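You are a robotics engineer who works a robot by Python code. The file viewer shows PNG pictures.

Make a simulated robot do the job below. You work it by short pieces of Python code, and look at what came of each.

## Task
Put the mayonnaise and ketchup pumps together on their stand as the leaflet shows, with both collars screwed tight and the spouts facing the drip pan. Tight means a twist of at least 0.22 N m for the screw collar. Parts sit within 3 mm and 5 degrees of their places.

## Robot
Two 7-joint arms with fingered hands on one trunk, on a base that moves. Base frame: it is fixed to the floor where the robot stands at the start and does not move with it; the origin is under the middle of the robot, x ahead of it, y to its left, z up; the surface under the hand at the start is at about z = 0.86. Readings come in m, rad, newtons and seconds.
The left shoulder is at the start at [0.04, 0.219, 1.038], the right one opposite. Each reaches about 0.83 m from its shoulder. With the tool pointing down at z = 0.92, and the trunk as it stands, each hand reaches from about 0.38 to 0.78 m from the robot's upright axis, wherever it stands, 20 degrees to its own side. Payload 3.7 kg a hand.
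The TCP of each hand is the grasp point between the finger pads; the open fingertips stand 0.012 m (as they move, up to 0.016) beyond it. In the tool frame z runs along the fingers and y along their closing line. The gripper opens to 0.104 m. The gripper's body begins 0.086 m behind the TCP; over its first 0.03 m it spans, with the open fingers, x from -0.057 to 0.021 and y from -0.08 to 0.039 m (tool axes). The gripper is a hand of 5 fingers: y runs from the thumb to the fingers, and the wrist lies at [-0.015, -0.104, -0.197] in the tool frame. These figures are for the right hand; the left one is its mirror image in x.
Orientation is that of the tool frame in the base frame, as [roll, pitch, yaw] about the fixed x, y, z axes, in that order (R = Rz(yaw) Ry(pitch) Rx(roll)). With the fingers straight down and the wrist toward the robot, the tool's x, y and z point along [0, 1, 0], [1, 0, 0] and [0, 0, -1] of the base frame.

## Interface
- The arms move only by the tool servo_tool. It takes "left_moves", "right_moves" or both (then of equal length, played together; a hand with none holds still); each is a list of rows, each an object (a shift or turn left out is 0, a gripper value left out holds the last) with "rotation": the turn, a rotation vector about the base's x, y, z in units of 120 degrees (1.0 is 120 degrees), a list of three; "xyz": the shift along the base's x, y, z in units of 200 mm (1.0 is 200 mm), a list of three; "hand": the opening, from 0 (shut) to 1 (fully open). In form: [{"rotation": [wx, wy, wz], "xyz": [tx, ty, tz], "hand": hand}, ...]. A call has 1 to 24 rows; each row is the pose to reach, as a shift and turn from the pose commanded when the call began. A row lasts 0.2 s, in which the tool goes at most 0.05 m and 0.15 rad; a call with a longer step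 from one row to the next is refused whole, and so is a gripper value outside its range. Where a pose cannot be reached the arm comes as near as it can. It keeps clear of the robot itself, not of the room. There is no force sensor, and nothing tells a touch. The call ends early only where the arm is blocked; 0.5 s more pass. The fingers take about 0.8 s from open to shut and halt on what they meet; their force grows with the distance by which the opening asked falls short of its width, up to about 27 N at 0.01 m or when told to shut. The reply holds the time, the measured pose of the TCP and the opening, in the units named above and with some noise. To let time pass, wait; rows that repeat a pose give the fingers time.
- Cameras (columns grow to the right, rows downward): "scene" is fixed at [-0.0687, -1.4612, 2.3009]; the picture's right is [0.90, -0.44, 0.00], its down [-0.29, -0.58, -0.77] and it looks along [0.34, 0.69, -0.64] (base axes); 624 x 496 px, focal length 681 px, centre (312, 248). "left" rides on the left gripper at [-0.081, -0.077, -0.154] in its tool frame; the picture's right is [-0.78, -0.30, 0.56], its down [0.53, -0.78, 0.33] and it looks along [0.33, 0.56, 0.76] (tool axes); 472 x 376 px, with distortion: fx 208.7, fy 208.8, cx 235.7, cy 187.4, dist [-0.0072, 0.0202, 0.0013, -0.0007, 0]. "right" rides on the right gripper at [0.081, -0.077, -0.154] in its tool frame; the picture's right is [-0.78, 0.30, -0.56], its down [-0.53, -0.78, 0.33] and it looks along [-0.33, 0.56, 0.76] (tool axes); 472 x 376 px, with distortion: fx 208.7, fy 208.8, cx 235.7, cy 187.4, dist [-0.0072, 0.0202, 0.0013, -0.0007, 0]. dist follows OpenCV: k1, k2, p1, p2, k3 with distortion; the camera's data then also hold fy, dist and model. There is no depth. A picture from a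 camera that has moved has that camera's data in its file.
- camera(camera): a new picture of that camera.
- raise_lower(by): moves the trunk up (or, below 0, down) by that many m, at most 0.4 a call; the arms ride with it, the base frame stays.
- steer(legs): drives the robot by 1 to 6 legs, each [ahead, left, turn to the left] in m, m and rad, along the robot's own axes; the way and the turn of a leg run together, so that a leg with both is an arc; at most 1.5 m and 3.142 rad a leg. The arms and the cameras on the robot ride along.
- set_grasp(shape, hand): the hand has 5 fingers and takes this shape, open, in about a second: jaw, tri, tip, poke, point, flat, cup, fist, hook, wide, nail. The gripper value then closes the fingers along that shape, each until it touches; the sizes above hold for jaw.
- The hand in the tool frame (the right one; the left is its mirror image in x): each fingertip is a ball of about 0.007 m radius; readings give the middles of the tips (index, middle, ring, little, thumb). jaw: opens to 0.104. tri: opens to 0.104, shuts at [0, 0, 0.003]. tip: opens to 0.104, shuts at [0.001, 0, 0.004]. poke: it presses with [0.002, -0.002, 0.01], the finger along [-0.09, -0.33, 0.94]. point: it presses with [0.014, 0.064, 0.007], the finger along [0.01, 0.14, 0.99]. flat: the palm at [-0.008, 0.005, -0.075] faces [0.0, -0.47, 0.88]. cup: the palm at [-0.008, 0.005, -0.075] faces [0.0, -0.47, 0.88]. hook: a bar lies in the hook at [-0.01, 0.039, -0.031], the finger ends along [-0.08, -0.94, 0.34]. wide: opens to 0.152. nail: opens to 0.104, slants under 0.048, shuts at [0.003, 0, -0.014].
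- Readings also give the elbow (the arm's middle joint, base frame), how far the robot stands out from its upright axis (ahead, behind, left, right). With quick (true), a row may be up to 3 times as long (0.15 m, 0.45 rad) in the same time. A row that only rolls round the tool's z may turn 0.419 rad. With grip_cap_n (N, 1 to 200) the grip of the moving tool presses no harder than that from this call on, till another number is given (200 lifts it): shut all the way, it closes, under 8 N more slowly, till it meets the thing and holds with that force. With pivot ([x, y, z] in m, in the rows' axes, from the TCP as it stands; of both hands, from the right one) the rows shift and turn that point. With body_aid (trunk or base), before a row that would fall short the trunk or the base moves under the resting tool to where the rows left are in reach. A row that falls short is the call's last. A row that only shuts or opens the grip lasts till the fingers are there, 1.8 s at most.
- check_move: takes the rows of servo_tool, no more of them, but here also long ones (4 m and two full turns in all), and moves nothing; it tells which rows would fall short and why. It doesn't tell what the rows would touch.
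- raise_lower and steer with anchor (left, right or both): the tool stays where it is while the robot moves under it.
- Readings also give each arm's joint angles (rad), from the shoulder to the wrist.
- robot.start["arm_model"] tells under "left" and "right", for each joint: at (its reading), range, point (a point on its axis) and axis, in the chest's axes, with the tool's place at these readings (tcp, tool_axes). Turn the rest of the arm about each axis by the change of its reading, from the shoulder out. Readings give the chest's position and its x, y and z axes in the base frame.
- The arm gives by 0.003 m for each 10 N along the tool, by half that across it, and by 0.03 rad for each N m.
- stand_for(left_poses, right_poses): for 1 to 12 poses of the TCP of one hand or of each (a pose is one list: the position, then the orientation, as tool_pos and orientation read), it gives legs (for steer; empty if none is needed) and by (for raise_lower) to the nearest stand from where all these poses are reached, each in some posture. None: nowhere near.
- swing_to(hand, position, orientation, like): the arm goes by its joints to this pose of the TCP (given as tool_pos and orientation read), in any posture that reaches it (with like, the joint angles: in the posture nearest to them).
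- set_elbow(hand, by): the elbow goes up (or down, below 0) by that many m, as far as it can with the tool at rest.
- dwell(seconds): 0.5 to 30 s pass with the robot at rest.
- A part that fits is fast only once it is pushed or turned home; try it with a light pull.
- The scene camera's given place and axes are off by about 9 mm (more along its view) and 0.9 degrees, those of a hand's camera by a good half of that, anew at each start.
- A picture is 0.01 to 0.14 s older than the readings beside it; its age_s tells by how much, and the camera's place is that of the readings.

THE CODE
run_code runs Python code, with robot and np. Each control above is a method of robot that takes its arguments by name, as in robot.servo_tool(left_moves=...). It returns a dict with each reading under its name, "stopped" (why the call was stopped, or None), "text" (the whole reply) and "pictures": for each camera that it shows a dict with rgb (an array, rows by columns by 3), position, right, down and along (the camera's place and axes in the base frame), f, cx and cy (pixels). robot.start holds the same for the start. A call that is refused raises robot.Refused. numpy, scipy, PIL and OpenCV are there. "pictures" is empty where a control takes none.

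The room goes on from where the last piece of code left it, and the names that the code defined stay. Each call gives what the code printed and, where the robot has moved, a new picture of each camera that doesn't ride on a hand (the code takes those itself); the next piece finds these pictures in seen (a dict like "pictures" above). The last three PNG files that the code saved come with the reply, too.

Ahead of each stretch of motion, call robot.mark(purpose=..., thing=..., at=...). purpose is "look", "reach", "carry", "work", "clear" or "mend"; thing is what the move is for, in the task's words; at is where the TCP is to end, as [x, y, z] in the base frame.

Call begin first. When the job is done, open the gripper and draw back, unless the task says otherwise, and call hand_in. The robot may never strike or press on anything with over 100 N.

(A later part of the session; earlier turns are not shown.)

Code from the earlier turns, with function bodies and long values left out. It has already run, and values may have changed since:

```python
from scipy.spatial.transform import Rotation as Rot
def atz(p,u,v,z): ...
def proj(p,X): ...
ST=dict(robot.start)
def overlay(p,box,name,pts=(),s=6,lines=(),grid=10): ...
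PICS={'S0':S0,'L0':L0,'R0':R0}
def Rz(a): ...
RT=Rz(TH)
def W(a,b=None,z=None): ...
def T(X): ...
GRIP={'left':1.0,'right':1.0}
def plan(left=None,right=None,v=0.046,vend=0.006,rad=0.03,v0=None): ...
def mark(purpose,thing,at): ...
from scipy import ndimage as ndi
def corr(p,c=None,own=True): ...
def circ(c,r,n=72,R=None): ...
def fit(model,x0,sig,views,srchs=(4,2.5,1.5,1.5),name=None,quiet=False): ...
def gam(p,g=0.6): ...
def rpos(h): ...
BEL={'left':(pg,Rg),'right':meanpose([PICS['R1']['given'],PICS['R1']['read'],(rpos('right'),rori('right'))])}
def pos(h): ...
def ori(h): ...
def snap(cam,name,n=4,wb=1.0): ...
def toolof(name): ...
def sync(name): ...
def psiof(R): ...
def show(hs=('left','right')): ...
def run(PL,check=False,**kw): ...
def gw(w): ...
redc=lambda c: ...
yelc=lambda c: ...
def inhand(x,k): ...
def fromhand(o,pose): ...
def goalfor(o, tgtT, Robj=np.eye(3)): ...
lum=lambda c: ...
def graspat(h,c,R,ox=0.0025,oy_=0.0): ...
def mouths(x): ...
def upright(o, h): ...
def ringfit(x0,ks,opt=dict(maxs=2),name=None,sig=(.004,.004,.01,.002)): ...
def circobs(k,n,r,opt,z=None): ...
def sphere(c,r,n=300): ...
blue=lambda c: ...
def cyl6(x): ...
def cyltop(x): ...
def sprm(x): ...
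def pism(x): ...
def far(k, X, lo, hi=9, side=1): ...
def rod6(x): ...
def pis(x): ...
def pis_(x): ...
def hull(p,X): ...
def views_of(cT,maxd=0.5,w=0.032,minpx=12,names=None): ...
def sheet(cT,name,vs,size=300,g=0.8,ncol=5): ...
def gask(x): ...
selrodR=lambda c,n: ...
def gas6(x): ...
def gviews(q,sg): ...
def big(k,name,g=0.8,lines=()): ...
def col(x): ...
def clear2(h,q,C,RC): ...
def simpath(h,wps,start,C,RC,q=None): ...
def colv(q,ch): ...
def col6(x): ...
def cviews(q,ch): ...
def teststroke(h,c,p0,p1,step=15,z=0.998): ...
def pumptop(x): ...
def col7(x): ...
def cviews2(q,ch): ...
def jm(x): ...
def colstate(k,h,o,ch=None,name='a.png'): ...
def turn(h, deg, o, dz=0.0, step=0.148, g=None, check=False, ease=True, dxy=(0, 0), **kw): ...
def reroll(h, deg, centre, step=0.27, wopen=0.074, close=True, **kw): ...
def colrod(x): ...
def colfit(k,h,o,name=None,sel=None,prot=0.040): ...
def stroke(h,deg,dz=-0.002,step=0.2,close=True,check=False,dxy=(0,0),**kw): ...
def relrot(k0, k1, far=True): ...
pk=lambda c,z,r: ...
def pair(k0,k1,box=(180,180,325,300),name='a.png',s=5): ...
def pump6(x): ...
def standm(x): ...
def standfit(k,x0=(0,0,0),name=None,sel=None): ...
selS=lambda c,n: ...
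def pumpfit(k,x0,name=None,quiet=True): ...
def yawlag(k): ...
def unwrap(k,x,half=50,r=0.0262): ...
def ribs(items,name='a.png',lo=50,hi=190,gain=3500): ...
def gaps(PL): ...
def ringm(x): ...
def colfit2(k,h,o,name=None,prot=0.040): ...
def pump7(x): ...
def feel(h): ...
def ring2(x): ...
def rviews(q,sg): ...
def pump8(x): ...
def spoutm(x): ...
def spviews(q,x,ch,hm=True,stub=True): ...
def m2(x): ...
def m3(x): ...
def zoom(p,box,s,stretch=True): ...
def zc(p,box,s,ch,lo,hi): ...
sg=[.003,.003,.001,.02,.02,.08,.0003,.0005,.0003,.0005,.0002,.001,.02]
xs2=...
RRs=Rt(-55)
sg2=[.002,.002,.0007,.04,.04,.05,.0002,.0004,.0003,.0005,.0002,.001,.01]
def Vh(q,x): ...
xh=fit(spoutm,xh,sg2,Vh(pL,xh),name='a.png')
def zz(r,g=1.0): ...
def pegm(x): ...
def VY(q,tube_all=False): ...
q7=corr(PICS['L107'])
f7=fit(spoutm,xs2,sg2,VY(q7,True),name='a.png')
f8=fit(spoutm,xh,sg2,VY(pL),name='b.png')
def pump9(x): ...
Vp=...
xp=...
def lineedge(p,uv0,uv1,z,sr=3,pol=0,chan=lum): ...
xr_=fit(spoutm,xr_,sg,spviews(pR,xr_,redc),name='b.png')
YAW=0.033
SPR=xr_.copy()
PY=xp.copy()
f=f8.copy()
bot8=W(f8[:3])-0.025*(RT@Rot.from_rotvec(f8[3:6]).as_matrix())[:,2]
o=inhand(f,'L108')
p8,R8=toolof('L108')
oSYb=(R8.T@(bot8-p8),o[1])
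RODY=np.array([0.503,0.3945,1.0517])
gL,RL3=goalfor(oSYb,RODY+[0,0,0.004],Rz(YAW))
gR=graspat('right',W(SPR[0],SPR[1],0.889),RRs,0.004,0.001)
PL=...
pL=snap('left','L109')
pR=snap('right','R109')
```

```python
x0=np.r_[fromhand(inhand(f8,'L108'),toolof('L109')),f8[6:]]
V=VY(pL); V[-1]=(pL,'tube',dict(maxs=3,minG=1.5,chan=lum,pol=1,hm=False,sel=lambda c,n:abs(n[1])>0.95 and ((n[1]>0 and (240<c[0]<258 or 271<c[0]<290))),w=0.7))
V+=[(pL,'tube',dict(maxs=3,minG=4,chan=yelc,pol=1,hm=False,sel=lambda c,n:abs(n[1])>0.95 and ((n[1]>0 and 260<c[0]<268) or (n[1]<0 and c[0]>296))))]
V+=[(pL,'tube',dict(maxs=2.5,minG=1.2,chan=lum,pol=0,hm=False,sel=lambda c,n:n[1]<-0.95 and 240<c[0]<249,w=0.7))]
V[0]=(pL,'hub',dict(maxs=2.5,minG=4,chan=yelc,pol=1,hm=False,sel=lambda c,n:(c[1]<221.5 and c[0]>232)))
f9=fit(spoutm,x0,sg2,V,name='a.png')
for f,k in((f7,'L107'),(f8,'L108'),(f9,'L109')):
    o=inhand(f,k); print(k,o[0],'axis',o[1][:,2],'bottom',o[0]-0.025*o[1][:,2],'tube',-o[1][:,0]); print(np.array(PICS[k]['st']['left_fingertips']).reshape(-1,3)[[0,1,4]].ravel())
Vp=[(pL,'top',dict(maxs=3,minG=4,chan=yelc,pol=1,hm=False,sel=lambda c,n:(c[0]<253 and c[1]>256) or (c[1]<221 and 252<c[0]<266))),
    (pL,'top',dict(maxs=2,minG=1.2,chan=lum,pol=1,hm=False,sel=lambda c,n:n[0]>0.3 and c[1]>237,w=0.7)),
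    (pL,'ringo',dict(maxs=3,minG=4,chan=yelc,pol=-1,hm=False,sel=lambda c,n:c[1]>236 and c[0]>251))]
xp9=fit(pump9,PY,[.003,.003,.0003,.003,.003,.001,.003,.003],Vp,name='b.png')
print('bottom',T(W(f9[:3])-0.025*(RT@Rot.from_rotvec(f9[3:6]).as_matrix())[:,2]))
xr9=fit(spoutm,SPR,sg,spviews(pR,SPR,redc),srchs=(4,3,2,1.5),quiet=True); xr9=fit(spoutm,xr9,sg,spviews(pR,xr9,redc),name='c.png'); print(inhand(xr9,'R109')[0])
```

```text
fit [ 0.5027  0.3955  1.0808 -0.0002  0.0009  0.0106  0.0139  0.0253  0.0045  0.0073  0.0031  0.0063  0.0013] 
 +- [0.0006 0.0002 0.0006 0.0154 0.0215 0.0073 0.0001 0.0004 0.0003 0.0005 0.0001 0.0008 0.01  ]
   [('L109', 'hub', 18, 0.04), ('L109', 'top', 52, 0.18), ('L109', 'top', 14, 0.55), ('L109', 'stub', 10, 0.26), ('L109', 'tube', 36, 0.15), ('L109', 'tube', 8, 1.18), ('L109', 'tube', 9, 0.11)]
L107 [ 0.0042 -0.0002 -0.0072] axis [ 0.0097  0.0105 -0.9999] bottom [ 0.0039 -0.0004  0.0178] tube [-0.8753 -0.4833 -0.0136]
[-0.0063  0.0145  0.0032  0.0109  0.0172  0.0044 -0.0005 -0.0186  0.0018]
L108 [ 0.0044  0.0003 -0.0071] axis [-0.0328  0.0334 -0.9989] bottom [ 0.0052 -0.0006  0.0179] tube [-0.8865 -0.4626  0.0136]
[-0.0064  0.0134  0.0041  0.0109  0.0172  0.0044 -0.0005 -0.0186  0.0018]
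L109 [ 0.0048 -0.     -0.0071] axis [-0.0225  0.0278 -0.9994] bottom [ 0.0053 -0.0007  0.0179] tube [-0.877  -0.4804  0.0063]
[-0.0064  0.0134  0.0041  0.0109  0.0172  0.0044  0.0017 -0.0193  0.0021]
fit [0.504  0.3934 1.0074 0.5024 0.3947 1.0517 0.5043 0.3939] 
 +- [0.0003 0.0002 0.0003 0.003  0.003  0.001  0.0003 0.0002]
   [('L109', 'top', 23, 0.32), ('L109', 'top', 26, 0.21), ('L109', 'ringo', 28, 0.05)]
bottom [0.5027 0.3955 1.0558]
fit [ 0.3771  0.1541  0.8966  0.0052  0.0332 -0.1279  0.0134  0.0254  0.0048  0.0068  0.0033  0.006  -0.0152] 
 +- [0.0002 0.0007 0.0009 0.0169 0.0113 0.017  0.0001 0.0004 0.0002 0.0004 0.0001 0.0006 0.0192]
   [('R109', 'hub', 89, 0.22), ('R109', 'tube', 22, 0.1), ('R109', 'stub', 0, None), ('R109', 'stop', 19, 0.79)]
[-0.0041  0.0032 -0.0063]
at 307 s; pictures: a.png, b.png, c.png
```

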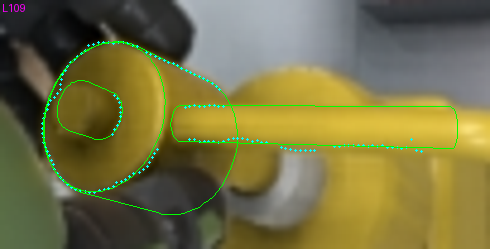

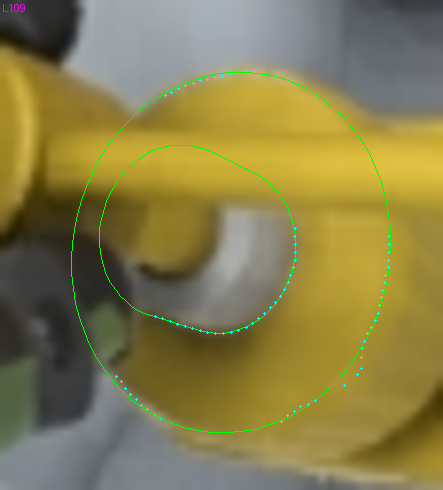

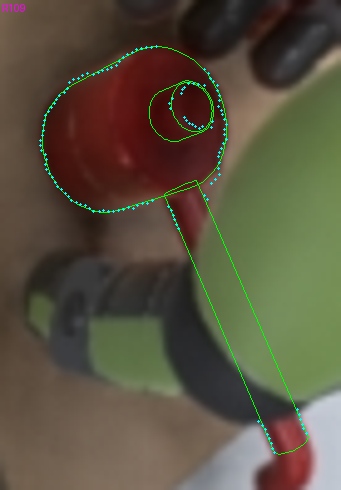

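```python
sync('L109'); sync('R109')
f9c=f9.copy(); f9c[5]=0.004
o=inhand(f9c,'L109'); oSYb=(o[0]-0.025*o[1][:,2],o[1])
RODY=np.array([0.5033,0.3945,1.0517])
rows=[]
for dz in (0.003,0.0,-0.003,-0.006):
    g,R=goalfor(oSYb,RODY+[0,0,dz],Rz(YAW)); rows.append((g,R,0.0))
rows.append(rows[-1])
pr=pos('right')+0.0025*ori('right')[:,1]+[0,0,-0.0012]
PL={'left':rows,'right':[(pr,ori('right'),GRIP['right'])]*2+[(pr,ori('right'),gw(0.040)),(pr,ori('right'),gw(0.034)),(pr,ori('right'),0.0)]}
mark('carry','yellow spout',rows[-1][0])
run(PL,grip_cap_n=20); show(); pL=snap('left','L110'); pR=snap('right','R110')
print(np.array(ST['left_fingertips']).reshape(-1,3)[[0,1,4]].ravel(),np.array(ST['right_fingertips']).reshape(-1,3).ravel())
overlay(gam(pL,1.0),(205,200,325,285),'a.png',s=9); overlay(gam(pR,1.0),(195,185,290,310),'b.png',s=7)
```

```text
left T [0.4992 0.3928 1.0655] psi -59.22 tilt [-0.2  -2.02] read-cmd [0.  1.1 1.8] [ 0. -2. -4.] w 0.0183 elb [0.278 0.729 1.289] q [ 1.8   0.7  -1.79  1.77  1.8  -0.8  -0.08]
right T [0.3786 0.1574 0.8878] psi -54.79 tilt [-0.4  -0.03] read-cmd [-1.5  0.3 -1.3] [-0.  2.  1.] w 0.021 elb [ 0.367 -0.012  1.24 ] q [ 1.64  0.41 -2.21  2.18 -2.08  1.66 -0.26]
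t 310.0 base [0.0098 0.303 ] hd 3.1 chest z 1.2333
L110 cam-cmd [-0.1 -0.4  2.8] [-3. -2. -4.] read-cmd [0.  1.1 1.8] [ 0. -2. -4.]
R110 cam-cmd [-0.1  0.3 -0.1] [-2.  2.  0.] read-cmd [-1.5  0.3 -1.3] [-0.  2.  1.]
[-0.0053  0.0134  0.0034  0.0109  0.0172  0.0044  0.0003 -0.0185  0.0017] [ 0.0062  0.0166  0.0036 -0.0106  0.0167  0.0039 -0.0271  0.0117  0.0005 -0.0415  0.0128 -0.0114  0.001  -0.0181  0.002 ]
at 310 s; pictures: scene, a.png, b.png
```

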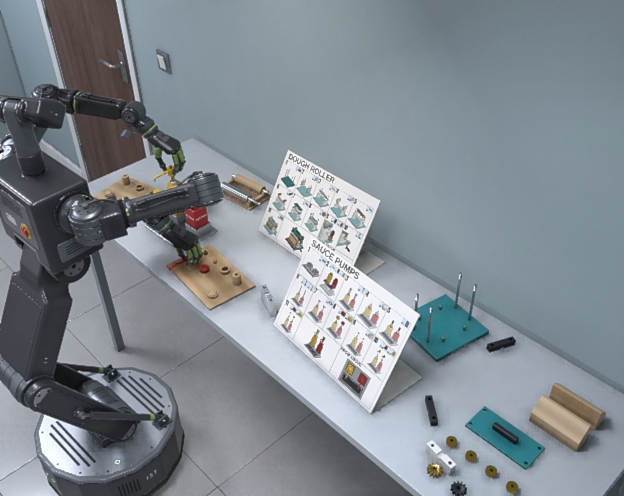

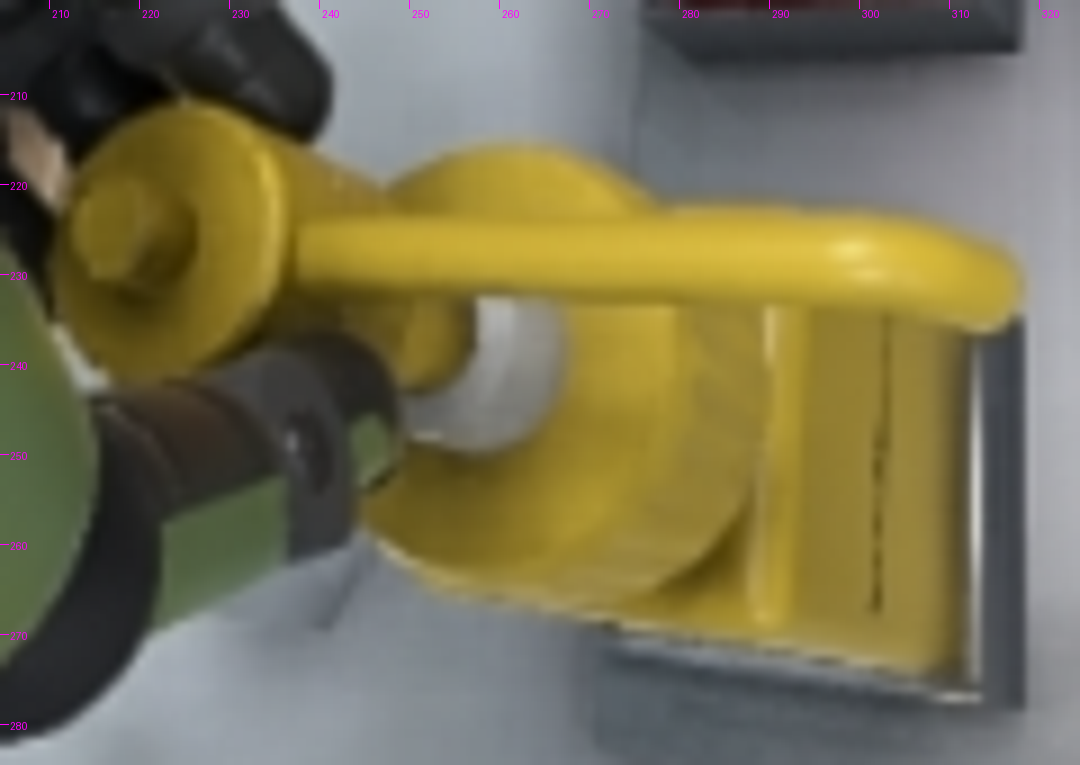

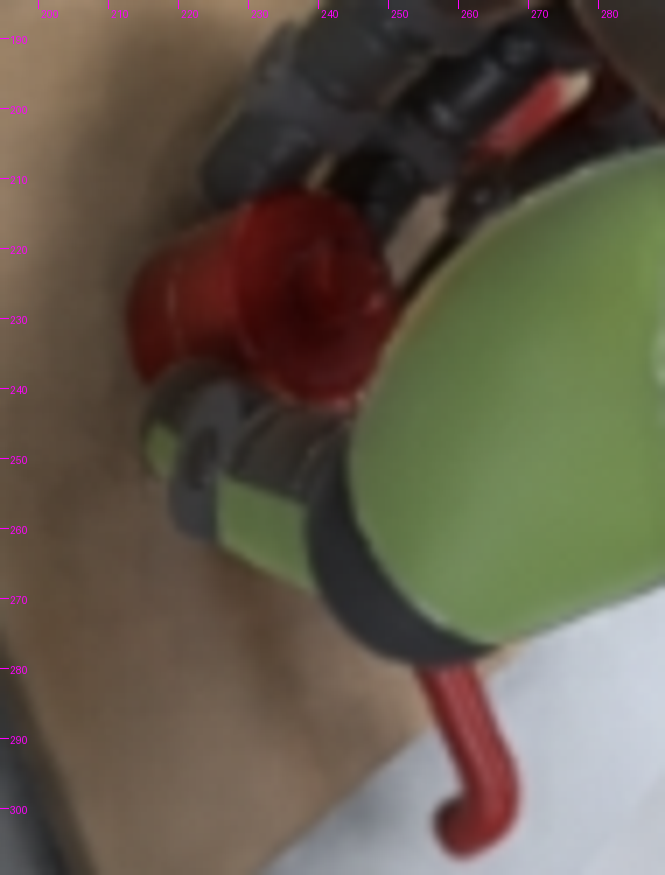

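```python
def fitY(k,f0,k0,name='a.png',name2='b.png',xp0=None):
    q=corr(PICS[k]); x0=np.r_[fromhand(inhand(f0,k0),toolof(k)),f0[6:]]
    V=VY(q)[:-1]; V[0]=(q,'hub',dict(maxs=2.5,minG=4,chan=yelc,pol=1,hm=False,sel=lambda c,n:(c[1]<220 and 232<c[0]<244)))
    V+=[(q,'tube',dict(maxs=3,minG=1.5,chan=lum,pol=1,hm=False,sel=lambda c,n:n[1]>0.95 and (240<c[0]<255 or 283<c[0]<289 or 295<c[0]),w=0.7)),
        (q,'tube',dict(maxs=3,minG=4,chan=yelc,pol=1,hm=False,sel=lambda c,n:abs(n[1])>0.95 and ((n[1]>0 and 258<c[0]<265) or (n[1]<0 and c[0]>296)))),
        (q,'tube',dict(maxs=2.5,minG=1.2,chan=lum,pol=0,hm=False,sel=lambda c,n:n[1]<-0.95 and 240<c[0]<247,w=0.7))]
    f=fit(spoutm,x0,sg2,V,name=name)
    o=inhand(f,k); print(k,o[0],'axis',o[1][:,2],'tube',-o[1][:,0],'\nbottom',T(W(f[:3])-0.025*(RT@Rot.from_rotvec(f[3:6]).as_matrix())[:,2]))
    uc=proj(q,W(0.504,0.3934,1.0075)); ur=proj(q,W(0.504,0.394,1.022))
    Vp=[(q,'top',dict(maxs=3,minG=4,chan=yelc,pol=1,hm=False,sel=lambda c,n:(c[0]<uc[0]-8 and c[1]>258) or (c[1]<220 and 249<c[0]<uc[0]+3))),
        (q,'top',dict(maxs=2,minG=1.2,chan=lum,pol=1,hm=False,sel=lambda c,n:n[0]>0.3 and c[1]>237,w=0.7)),
        (q,'ringo',dict(maxs=3,minG=4,chan=yelc,pol=-1,hm=False,sel=lambda c,n:c[1]>236 and c[0]>251))]
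    xp=fit(pump9,PY,[.003,.003,.0003,.003,.003,.001,.003,.003],Vp,name=name2)
    return f,xp
f10,xp10=fitY('L110',f9,'L109')
def tipyaw(k,f,uv):
    # heading from the hub's axis to the nozzle seen at uv
    q=corr(PICS[k]); X=T(atz(q,*uv,f[2]-0.0064)); return np.arctan2(-(X[1]-f[1]),-(X[0]-f[0])),X
print(tipyaw('L110',f10,(299,228.3)),tipyaw('L109',f9,(299,230.2)),tipyaw('L108',f8,(299,227.2)),tipyaw('L107',f7,(299,228.7)))
```

```text
fit [ 0.5034  0.3943  1.0722  0.0067 -0.0045  0.0433  0.0139  0.0253  0.0044  0.0073  0.0031  0.006   0.0017] 
 +- [0.0006 0.0002 0.0006 0.0176 0.023  0.0084 0.0001 0.0004 0.0003 0.0005 0.0001 0.0009 0.01  ]
   [('L110', 'hub', 14, 0.13), ('L110', 'top', 52, 0.24), ('L110', 'top', 13, 0.4), ('L110', 'stub', 9, 0.22), ('L110', 'tube', 21, 0.45), ('L110', 'tube', 7, 0.49), ('L110', 'tube', 7, 0.05)]
L110 [ 0.0047  0.0004 -0.007 ] axis [-0.0291  0.0328 -0.999 ] tube [-0.8798 -0.4752  0.0101] 
bottom [0.5036 0.3944 1.0472]
fit [0.5037 0.3936 1.0074 0.5024 0.3947 1.0517 0.503  0.3937] 
 +- [0.0003 0.0002 0.0003 0.003  0.003  0.001  0.0003 0.0002]
   [('L110', 'top', 19, 0.35), ('L110', 'top', 26, 0.25), ('L110', 'ringo', 26, 0.04)]
(np.float64(0.03936735859956509), array([0.4388, 0.3917, 1.0658])) (np.float64(-0.0012215977673806534), array([0.4382, 0.3956, 1.0744])) (np.float64(0.037514481039026916), array([0.4398, 0.3903, 1.1081])) (np.float64(0.1929908252557325), array([0.4001, 0.5158, 0.8891]))
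at 310 s; pictures: a.png, b.png
```

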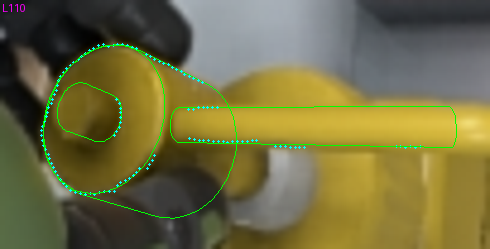

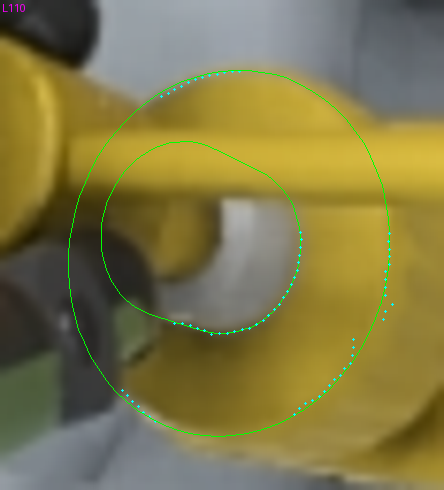

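```python
def press(h,dz,step=0.002,**kw):
    n=int(np.ceil(abs(dz)/step)); p,R=BEL[h]
    return run({h:[(p+[0,0,dz*(i+1)/n],R,GRIP[h]) for i in range(n)]},**kw)
mark('work','yellow spout',pos('left')+[0,0,-0.008])
press('left',-0.008); show(['left']); pL=snap('left','L111')
print(np.array(ST['left_fingertips']).reshape(-1,3)[[0,1,4]].ravel())
overlay(gam(pL,1.0),(205,200,325,285),'c.png',s=9)
f11,xp11=fitY('L111',f10,'L110')
```

```text
left T [0.4994 0.3927 1.0616] psi -58.65 tilt [ 0.1  -1.92] read-cmd [0.3 0.9 5.9] [ 2. -6.  6.] w 0.0181 elb [0.28  0.729 1.284] q [ 1.8   0.7  -1.8   1.77  1.78 -0.78 -0.05]
t 311.3 base [0.0098 0.303 ] hd 3.2 chest z 1.2327
L111 cam-cmd [-1.   0.6  6.1] [ 0. -3.  8.] read-cmd [0.3 0.9 5.9] [ 2. -6.  6.]
[-0.0053  0.0134  0.0034  0.0109  0.0172  0.0044  0.0003 -0.0185  0.0017]
fit [ 0.5034  0.3944  1.0667  0.0065 -0.0423  0.0495  0.014   0.0253  0.0044  0.0073  0.003   0.0059  0.0019] 
 +- [0.0006 0.0002 0.0006 0.0185 0.0225 0.0081 0.0001 0.0004 0.0003 0.0005 0.0001 0.0009 0.01  ]
   [('L111', 'hub', 13, 0.14), ('L111', 'top', 53, 0.2), ('L111', 'top', 12, 0.5), ('L111', 'stub', 10, 0.14), ('L111', 'tube', 22, 0.37), ('L111', 'tube', 7, 0.44), ('L111', 'tube', 7, 0.08)]
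L111 [ 0.0048  0.0006 -0.0071] axis [-0.0594  0.0135 -0.9981] tube [-0.8778 -0.4768  0.0459] 
bottom [0.5045 0.3946 1.0418]
fit [0.5033 0.3951 1.0075 0.5024 0.3947 1.0517 0.5027 0.3948] 
 +- [0.0004 0.0003 0.0003 0.003  0.003  0.001  0.0003 0.0002]
   [('L111', 'top', 13, 0.13), ('L111', 'top', 20, 0.42), ('L111', 'ringo', 23, 0.05)]
at 311 s; pictures: scene, c.png, a.png, b.png
```

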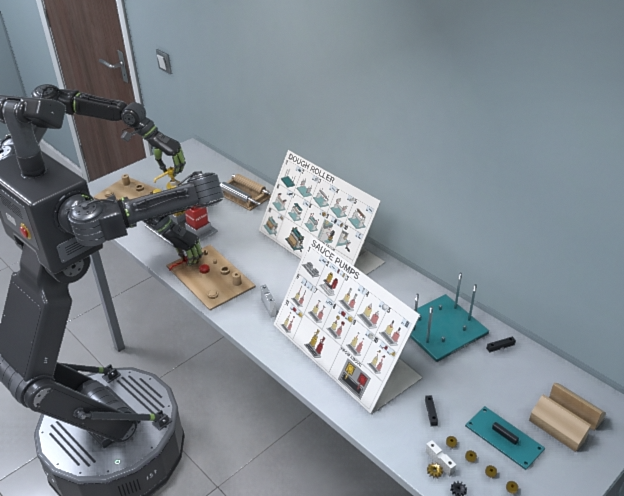

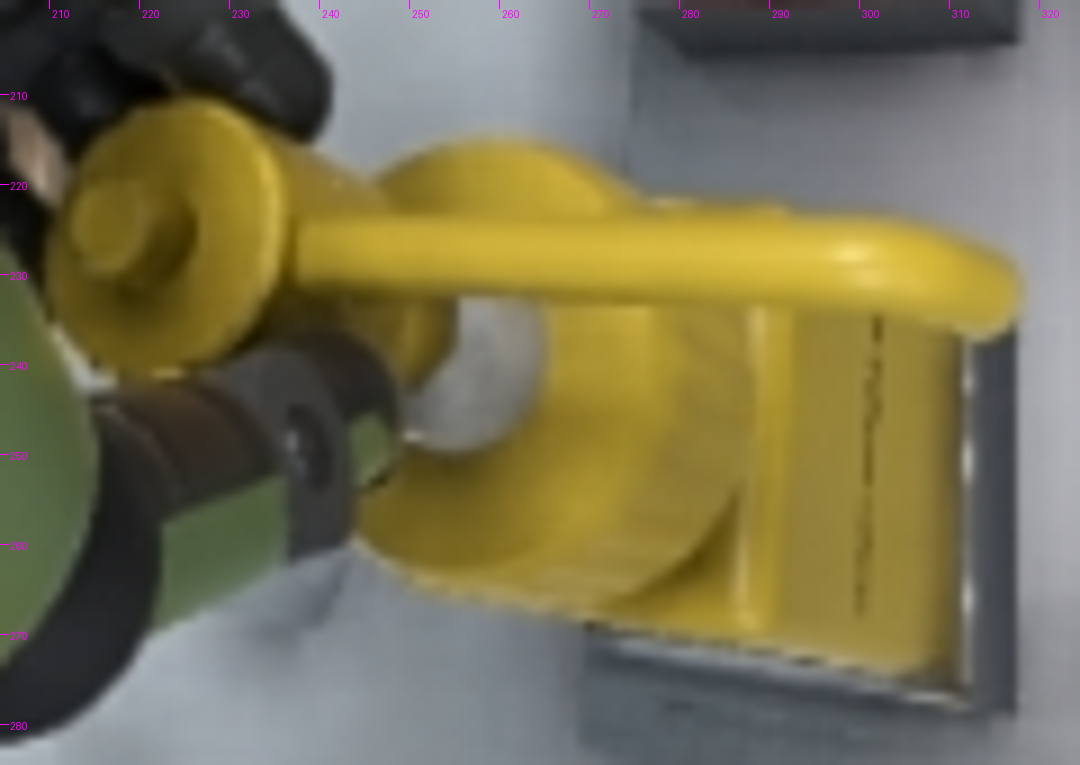

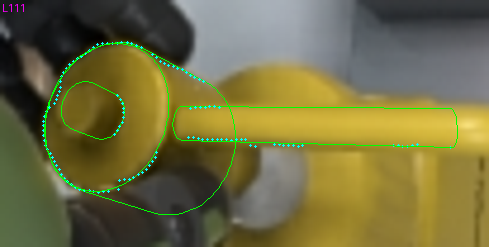

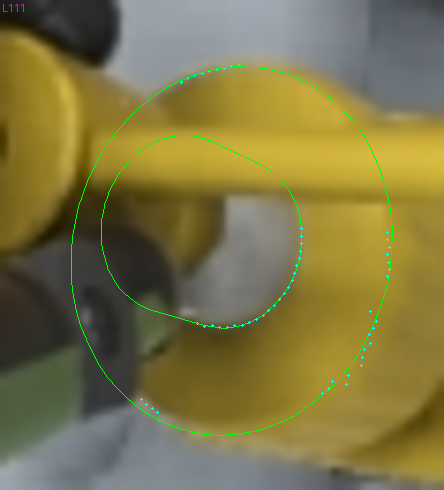

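```python
def zread(h,n=1): return rpos(h)[2]
press('left',-0.004); show(['left']); pL=snap('left','L112',wb=0.0)
print(np.array(ST['left_fingertips']).reshape(-1,3)[[0,1,4]].ravel())
overlay(gam(pL,1.0),(205,200,325,285),'c.png',s=9)
f12,xp12=fitY('L112',f11,'L111')
for k0,k1 in (('L109','L110'),('L110','L111'),('L111','L112')):
    x=relrot(k0,k1)
```

```text
left T [0.5005 0.3915 1.0575] psi -58.54 tilt [ 0.   -1.98] read-cmd [ 1.4 -0.3  5.8] [ 1. -5.  8.] w 0.0181 elb [0.278 0.73  1.281] q [ 1.79  0.7  -1.8   1.77  1.77 -0.78 -0.06]
t 311.9 base [0.0098 0.303 ] hd 3.1 chest z 1.2327
L112 cam-cmd [ 2.2 -1.3  5.3] [-4. -3.  8.] read-cmd [ 1.4 -0.3  5.8] [ 1. -5.  8.]
[-0.0053  0.0134  0.0034  0.0109  0.0172  0.0044  0.0003 -0.0185  0.0017]
fit [ 0.5052  0.3932  1.0643  0.0037 -0.0504  0.062   0.014   0.0253  0.0043  0.0073  0.0031  0.0057  0.0018] 
 +- [0.0006 0.0002 0.0006 0.0182 0.0218 0.0088 0.0001 0.0004 0.0003 0.0005 0.0001 0.0009 0.01  ]
   [('L112', 'hub', 14, 0.19), ('L112', 'top', 53, 0.26), ('L112', 'top', 13, 0.34), ('L112', 'stub', 10, 0.14), ('L112', 'tube', 23, 0.4), ('L112', 'tube', 7, 0.17), ('L112', 'tube', 7, 0.33)]
L112 [ 0.0046  0.0005 -0.0071] axis [-0.0653  0.0093 -0.9978] tube [-0.8817 -0.4688  0.0534] 
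bottom [0.5064 0.3933 1.0394]
fit [0.5018 0.3926 1.0075 0.5024 0.3947 1.0517 0.5045 0.3933] 
 +- [0.0003 0.0004 0.0003 0.003  0.003  0.001  0.0003 0.0003]
   [('L112', 'top', 14, 0.49), ('L112', 'top', 23, 0.31), ('L112', 'ringo', 22, 0.06)]
L109 L110 141 shift mm [ 1.17 -0.8  -8.48] rot mrad [-1.28  1.06 25.39] med 0.221
L110 L111 150 shift mm [-0.13 -0.71 -5.21] rot mrad [ 1.54 -1.88  9.35] med 0.143
L111 L112 146 shift mm [ 1.73  0.16 -4.56] rot mrad [0.41 1.62 0.35] med 0.123
at 312 s; pictures: scene, c.png, a.png, b.png
```

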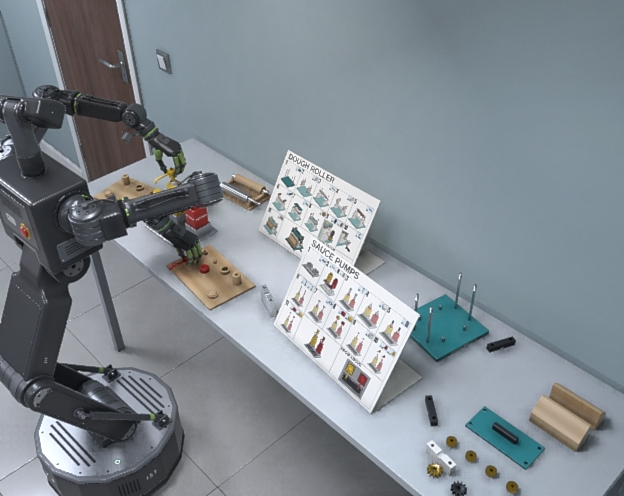

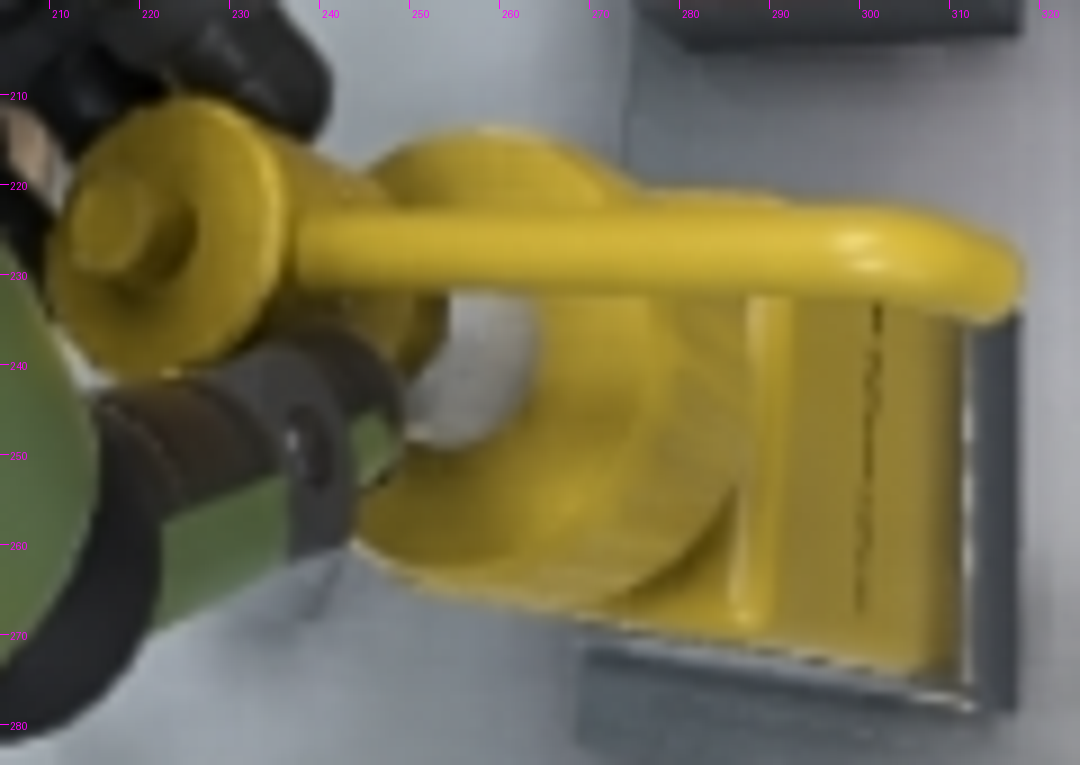

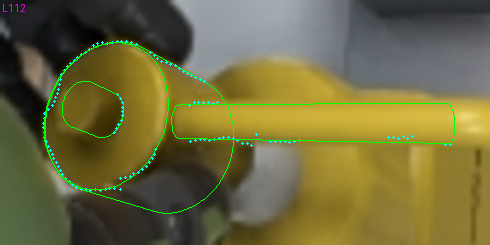

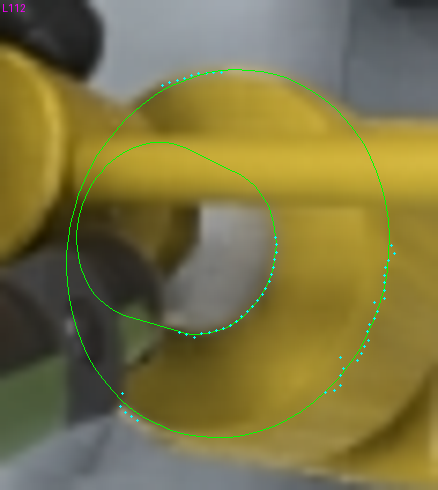

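```python
def press(h,dz,step=0.002,dyaw=0.0,o=None,dxy=(0,0),**kw):
    n=int(np.ceil(abs(dz)/step)); p,R=BEL[h]; o=np.zeros(3) if o is None else np.array(o); c=p+R@o; sh=RT@np.array([dxy[0],dxy[1],dz])
    return run({h:[(c+sh*(i+1)/n-Rz(dyaw*(i+1)/n)@R@o,Rz(dyaw*(i+1)/n)@R,GRIP[h]) for i in range(n)]},**kw)
press('left',-0.004,dyaw=-0.018,o=(0.005,0,0),dxy=(-0.0008,0.0004)); show(['left']); pL=snap('left','L113',wb=0.0)
print(np.array(ST['left_fingertips']).reshape(-1,3)[[0,1,4]].ravel())
overlay(gam(pL,1.0),(205,200,325,285),'c.png',s=9)
f13,xp13=fitY('L113',f12,'L112'); x=relrot('L112','L113')
```

```text
left T [0.5003 0.3911 1.0559] psi -60.03 tilt [ 0.51 -2.26] read-cmd [ 2.  -1.1  8.2] [ -4. -14.   0.] w 0.0187 elb [0.282 0.731 1.283] q [ 1.78  0.7  -1.79  1.76  1.78 -0.77 -0.1 ]
t 312.6 base [0.0098 0.303 ] hd 3.2 chest z 1.2317
L113 cam-cmd [ 1.9 -1.8  8.8] [ -5. -15.   1.] read-cmd [ 2.  -1.1  8.2] [ -4. -14.   0.]
[-0.0055  0.0143  0.0039  0.0112  0.0161  0.0028  0.0003 -0.0185  0.0017]
fit [ 0.5047  0.3924  1.0633  0.0113 -0.0764  0.0498  0.014   0.0253  0.0042  0.0073  0.0031  0.0052  0.0023] 
 +- [0.0006 0.0002 0.0006 0.0184 0.0229 0.0106 0.0001 0.0004 0.0003 0.0005 0.0001 0.0009 0.01  ]
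   [('L113', 'hub', 14, 0.14), ('L113', 'top', 53, 0.27), ('L113', 'top', 12, 0.57), ('L113', 'stub', 9, 0.19), ('L113', 'tube', 22, 0.52), ('L113', 'tube', 7, 0.59), ('L113', 'tube', 7, 0.04)]
L113 [ 0.0046  0.001  -0.0071] axis [-0.0844  0.0122 -0.9964] tube [-0.8865 -0.4574  0.0695] 
bottom [0.5066 0.3928 1.0384]
fit [0.5039 0.3931 1.0075 0.5024 0.3947 1.0517 0.5045 0.3934] 
 +- [0.0004 0.0002 0.0003 0.003  0.003  0.001  0.0003 0.0002]
   [('L113', 'top', 13, 0.08), ('L113', 'top', 21, 0.55), ('L113', 'ringo', 22, 0.05)]
L112 L113 149 shift mm [-0.54 -0.36 -1.22] rot mrad [ -4.03  -9.54 -24.18] med 0.19
at 313 s; pictures: scene, c.png, a.png, b.png
```

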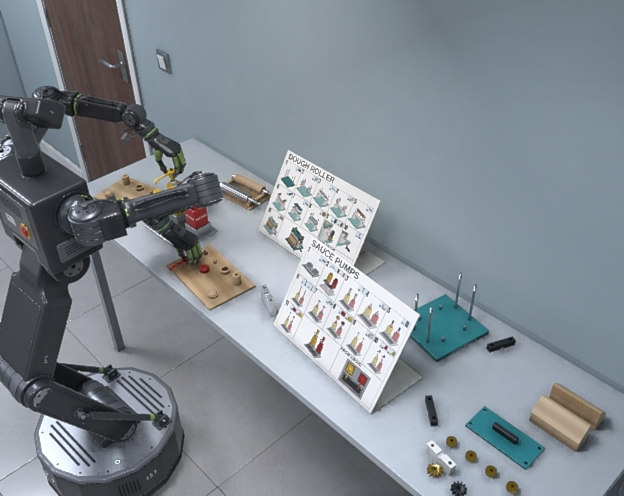

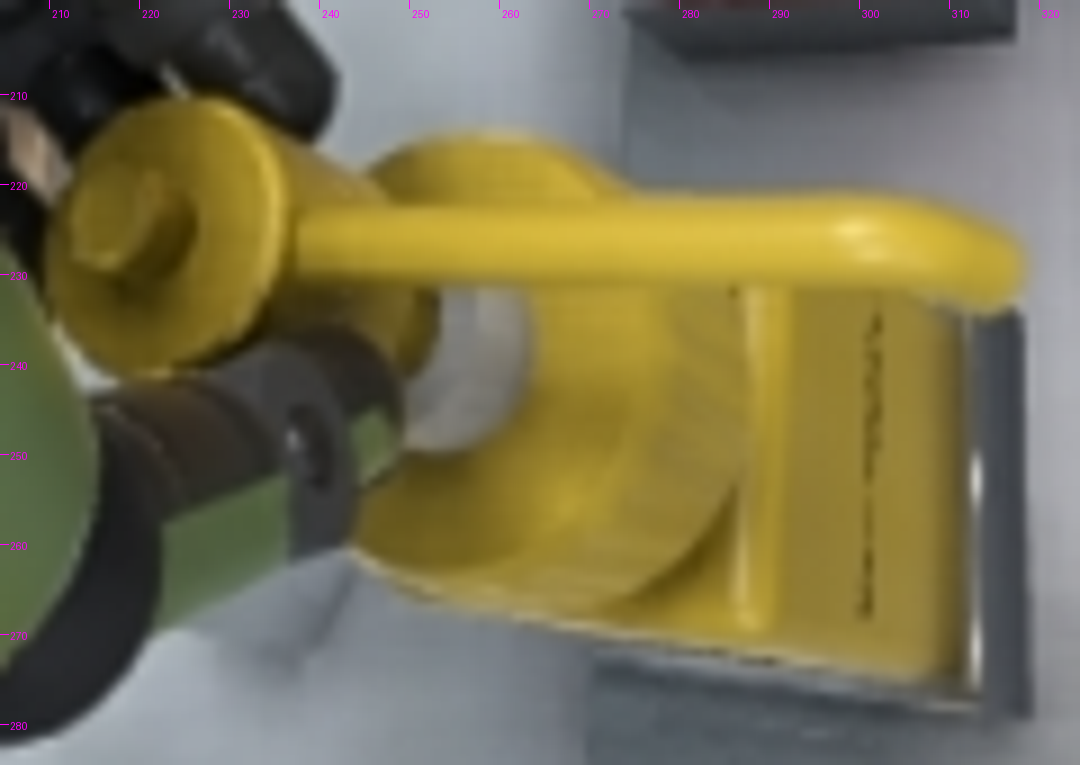

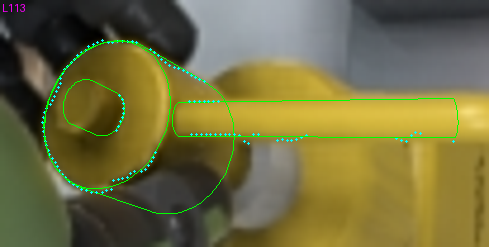

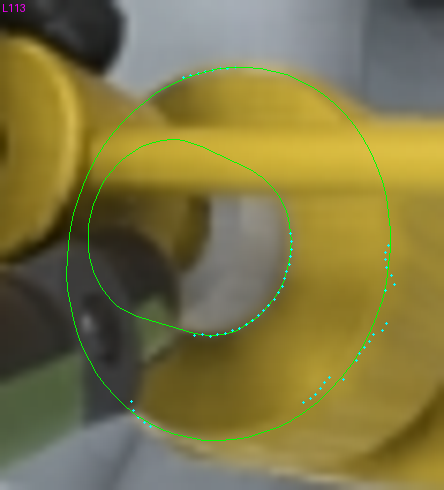

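```python
mark('work','yellow spout',pos('left')+[0,0,0.0125])
press('left',0.0125,step=0.0035); show(['left']); pL=snap('left','L114',wb=0.0)
print(np.array(ST['left_fingertips']).reshape(-1,3)[[0,1,4]].ravel())
overlay(gam(pL,1.0),(205,200,325,285),'c.png',s=9)
f14,xp14=fitY('L114',f13,'L113'); x=relrot('L113','L114')
```

```text
left T [0.4984 0.3934 1.0596] psi -60.14 tilt [-0.1  -2.01] read-cmd [ 0.1  1.2 -0.6] [ 0. -4. -2.] w 0.0193 elb [0.278 0.729 1.282] q [ 1.78  0.7  -1.78  1.77  1.79 -0.79 -0.09]
t 314.0 base [0.0098 0.303 ] hd 3.1 chest z 1.2325
L114 cam-cmd [ 0.5 -0.6 -0.8] [ 1. -4. -0.] read-cmd [ 0.1  1.2 -0.6] [ 0. -4. -2.]
[-0.0071  0.014   0.0041  0.0116  0.0162  0.0027  0.001  -0.0178  0.0023]
fit [ 0.5028  0.3943  1.0664  0.0057 -0.062   0.0007  0.014   0.0253  0.0042  0.0073  0.003   0.0049  0.0026] 
 +- [0.0005 0.0002 0.0006 0.019  0.021  0.0076 0.0001 0.0004 0.0003 0.0005 0.0001 0.0009 0.0099]
   [('L114', 'hub', 13, 0.19), ('L114', 'top', 52, 0.24), ('L114', 'top', 12, 0.44), ('L114', 'stub', 9, 0.13), ('L114', 'tube', 23, 0.3), ('L114', 'tube', 7, 1.15), ('L114', 'tube', 7, 0.17)]
L114 [ 0.0043  0.0007 -0.007 ] axis [-0.0751  0.0034 -0.9972] tube [-0.8645 -0.4986  0.0634] 
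bottom [0.5043 0.3944 1.0415]
fit [0.5044 0.3942 1.0075 0.5024 0.3947 1.0517 0.5046 0.3945] 
 +- [0.0003 0.0002 0.0003 0.003  0.003  0.001  0.0003 0.0002]
   [('L114', 'top', 13, 0.06), ('L114', 'top', 21, 0.34), ('L114', 'ringo', 22, 0.06)]
L113 L114 155 shift mm [-1.78  0.7   3.25] rot mrad [ 5.3   8.94 -1.49] med 0.139
at 314 s; pictures: scene, c.png, a.png, b.png
```

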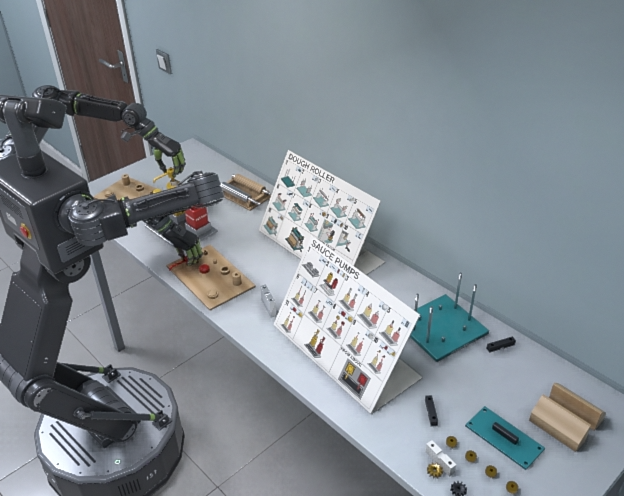

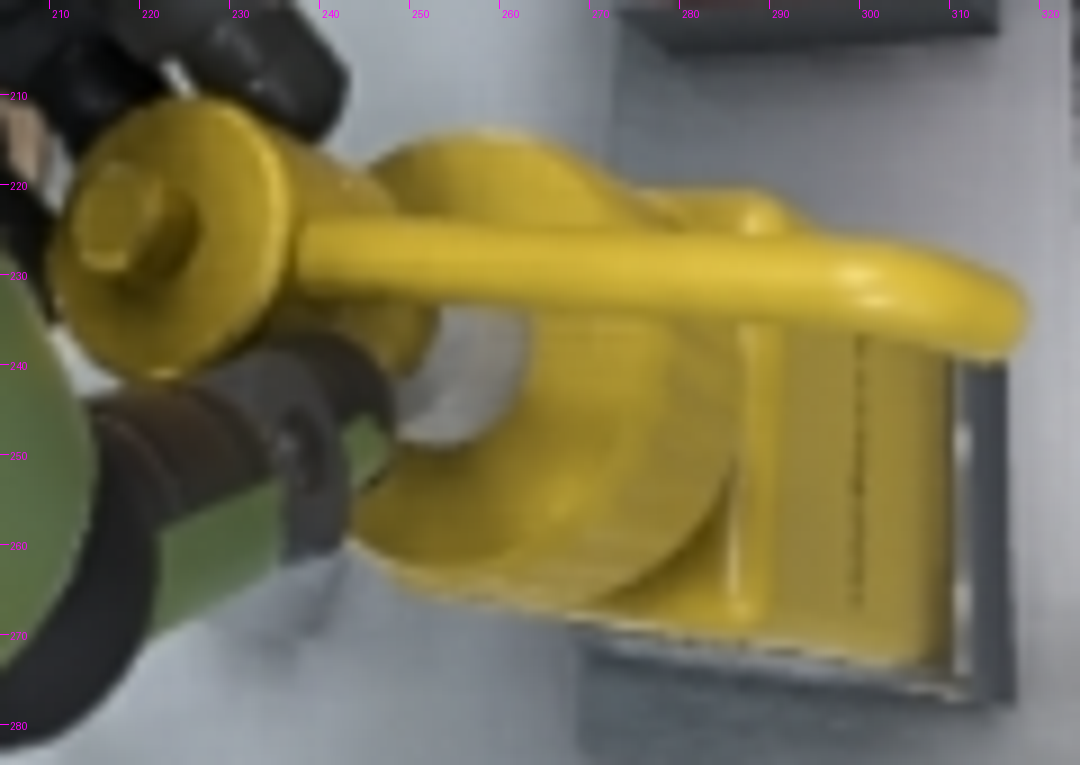

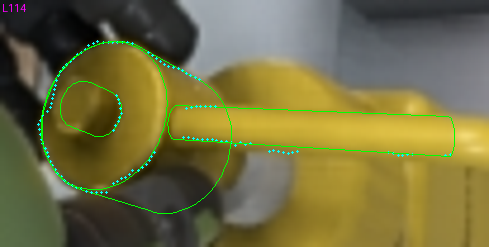

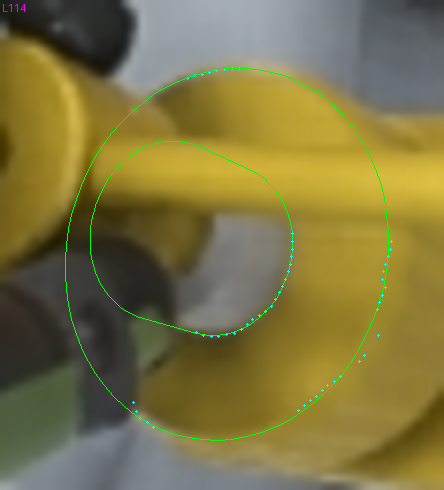

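```python
press('left',0.0035,step=0.0018); show(['left']); pL=snap('left','L115',wb=0.0)
print(np.array(ST['left_fingertips']).reshape(-1,3)[[0,1,4]].ravel())
f15,xp15=fitY('L115',f14,'L114'); x=relrot('L114','L115')
pair('L114','L115',(205,200,325,285),'c.png',s=7)
```

```text
left T [0.4976 0.3938 1.0637] psi -60.14 tilt [-0.02 -2.03] read-cmd [-0.8  1.5 -0. ] [-0. -5. -2.] w 0.0185 elb [0.277 0.728 1.281] q [ 1.79  0.71 -1.78  1.77  1.79 -0.8  -0.09]
t 315.3 base [0.0098 0.303 ] hd 3.1 chest z 1.2326
L115 cam-cmd [-1.1 -1.3  1.2] [-1. -3. -1.] read-cmd [-0.8  1.5 -0. ] [-0. -5. -2.]
[-0.0071  0.014   0.0041  0.0116  0.0162  0.0027  0.0002 -0.0175  0.0013]
fit [ 0.5014  0.3942  1.0711  0.0088 -0.0527  0.0195  0.0139  0.0253  0.0043  0.0073  0.0029  0.0049  0.0025] 
 +- [0.0006 0.0002 0.0006 0.0189 0.0239 0.0088 0.0001 0.0004 0.0003 0.0005 0.0001 0.0008 0.01  ]
   [('L115', 'hub', 14, 0.07), ('L115', 'top', 51, 0.19), ('L115', 'top', 11, 0.6), ('L115', 'stub', 9, 0.18), ('L115', 'tube', 22, 0.15), ('L115', 'tube', 7, 1.05), ('L115', 'tube', 7, 0.08)]
L115 [ 0.0042  0.0006 -0.0069] axis [-0.0692  0.0122 -0.9975] tube [-0.8743 -0.4823  0.0547] 
bottom [0.5027 0.3944 1.0461]
fit [0.5037 0.3937 1.0075 0.5024 0.3947 1.0517 0.5036 0.3942] 
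 +- [0.0003 0.0002 0.0003 0.003  0.003  0.001  0.0003 0.0002]
   [('L115', 'top', 16, 0.25), ('L115', 'top', 18, 0.22), ('L115', 'ringo', 24, 0.04)]
L114 L115 144 shift mm [-1.25  0.3   5.25] rot mrad [-0.97 -1.51  0.12] med 0.119
at 315 s; pictures: scene, a.png, b.png, c.png
```

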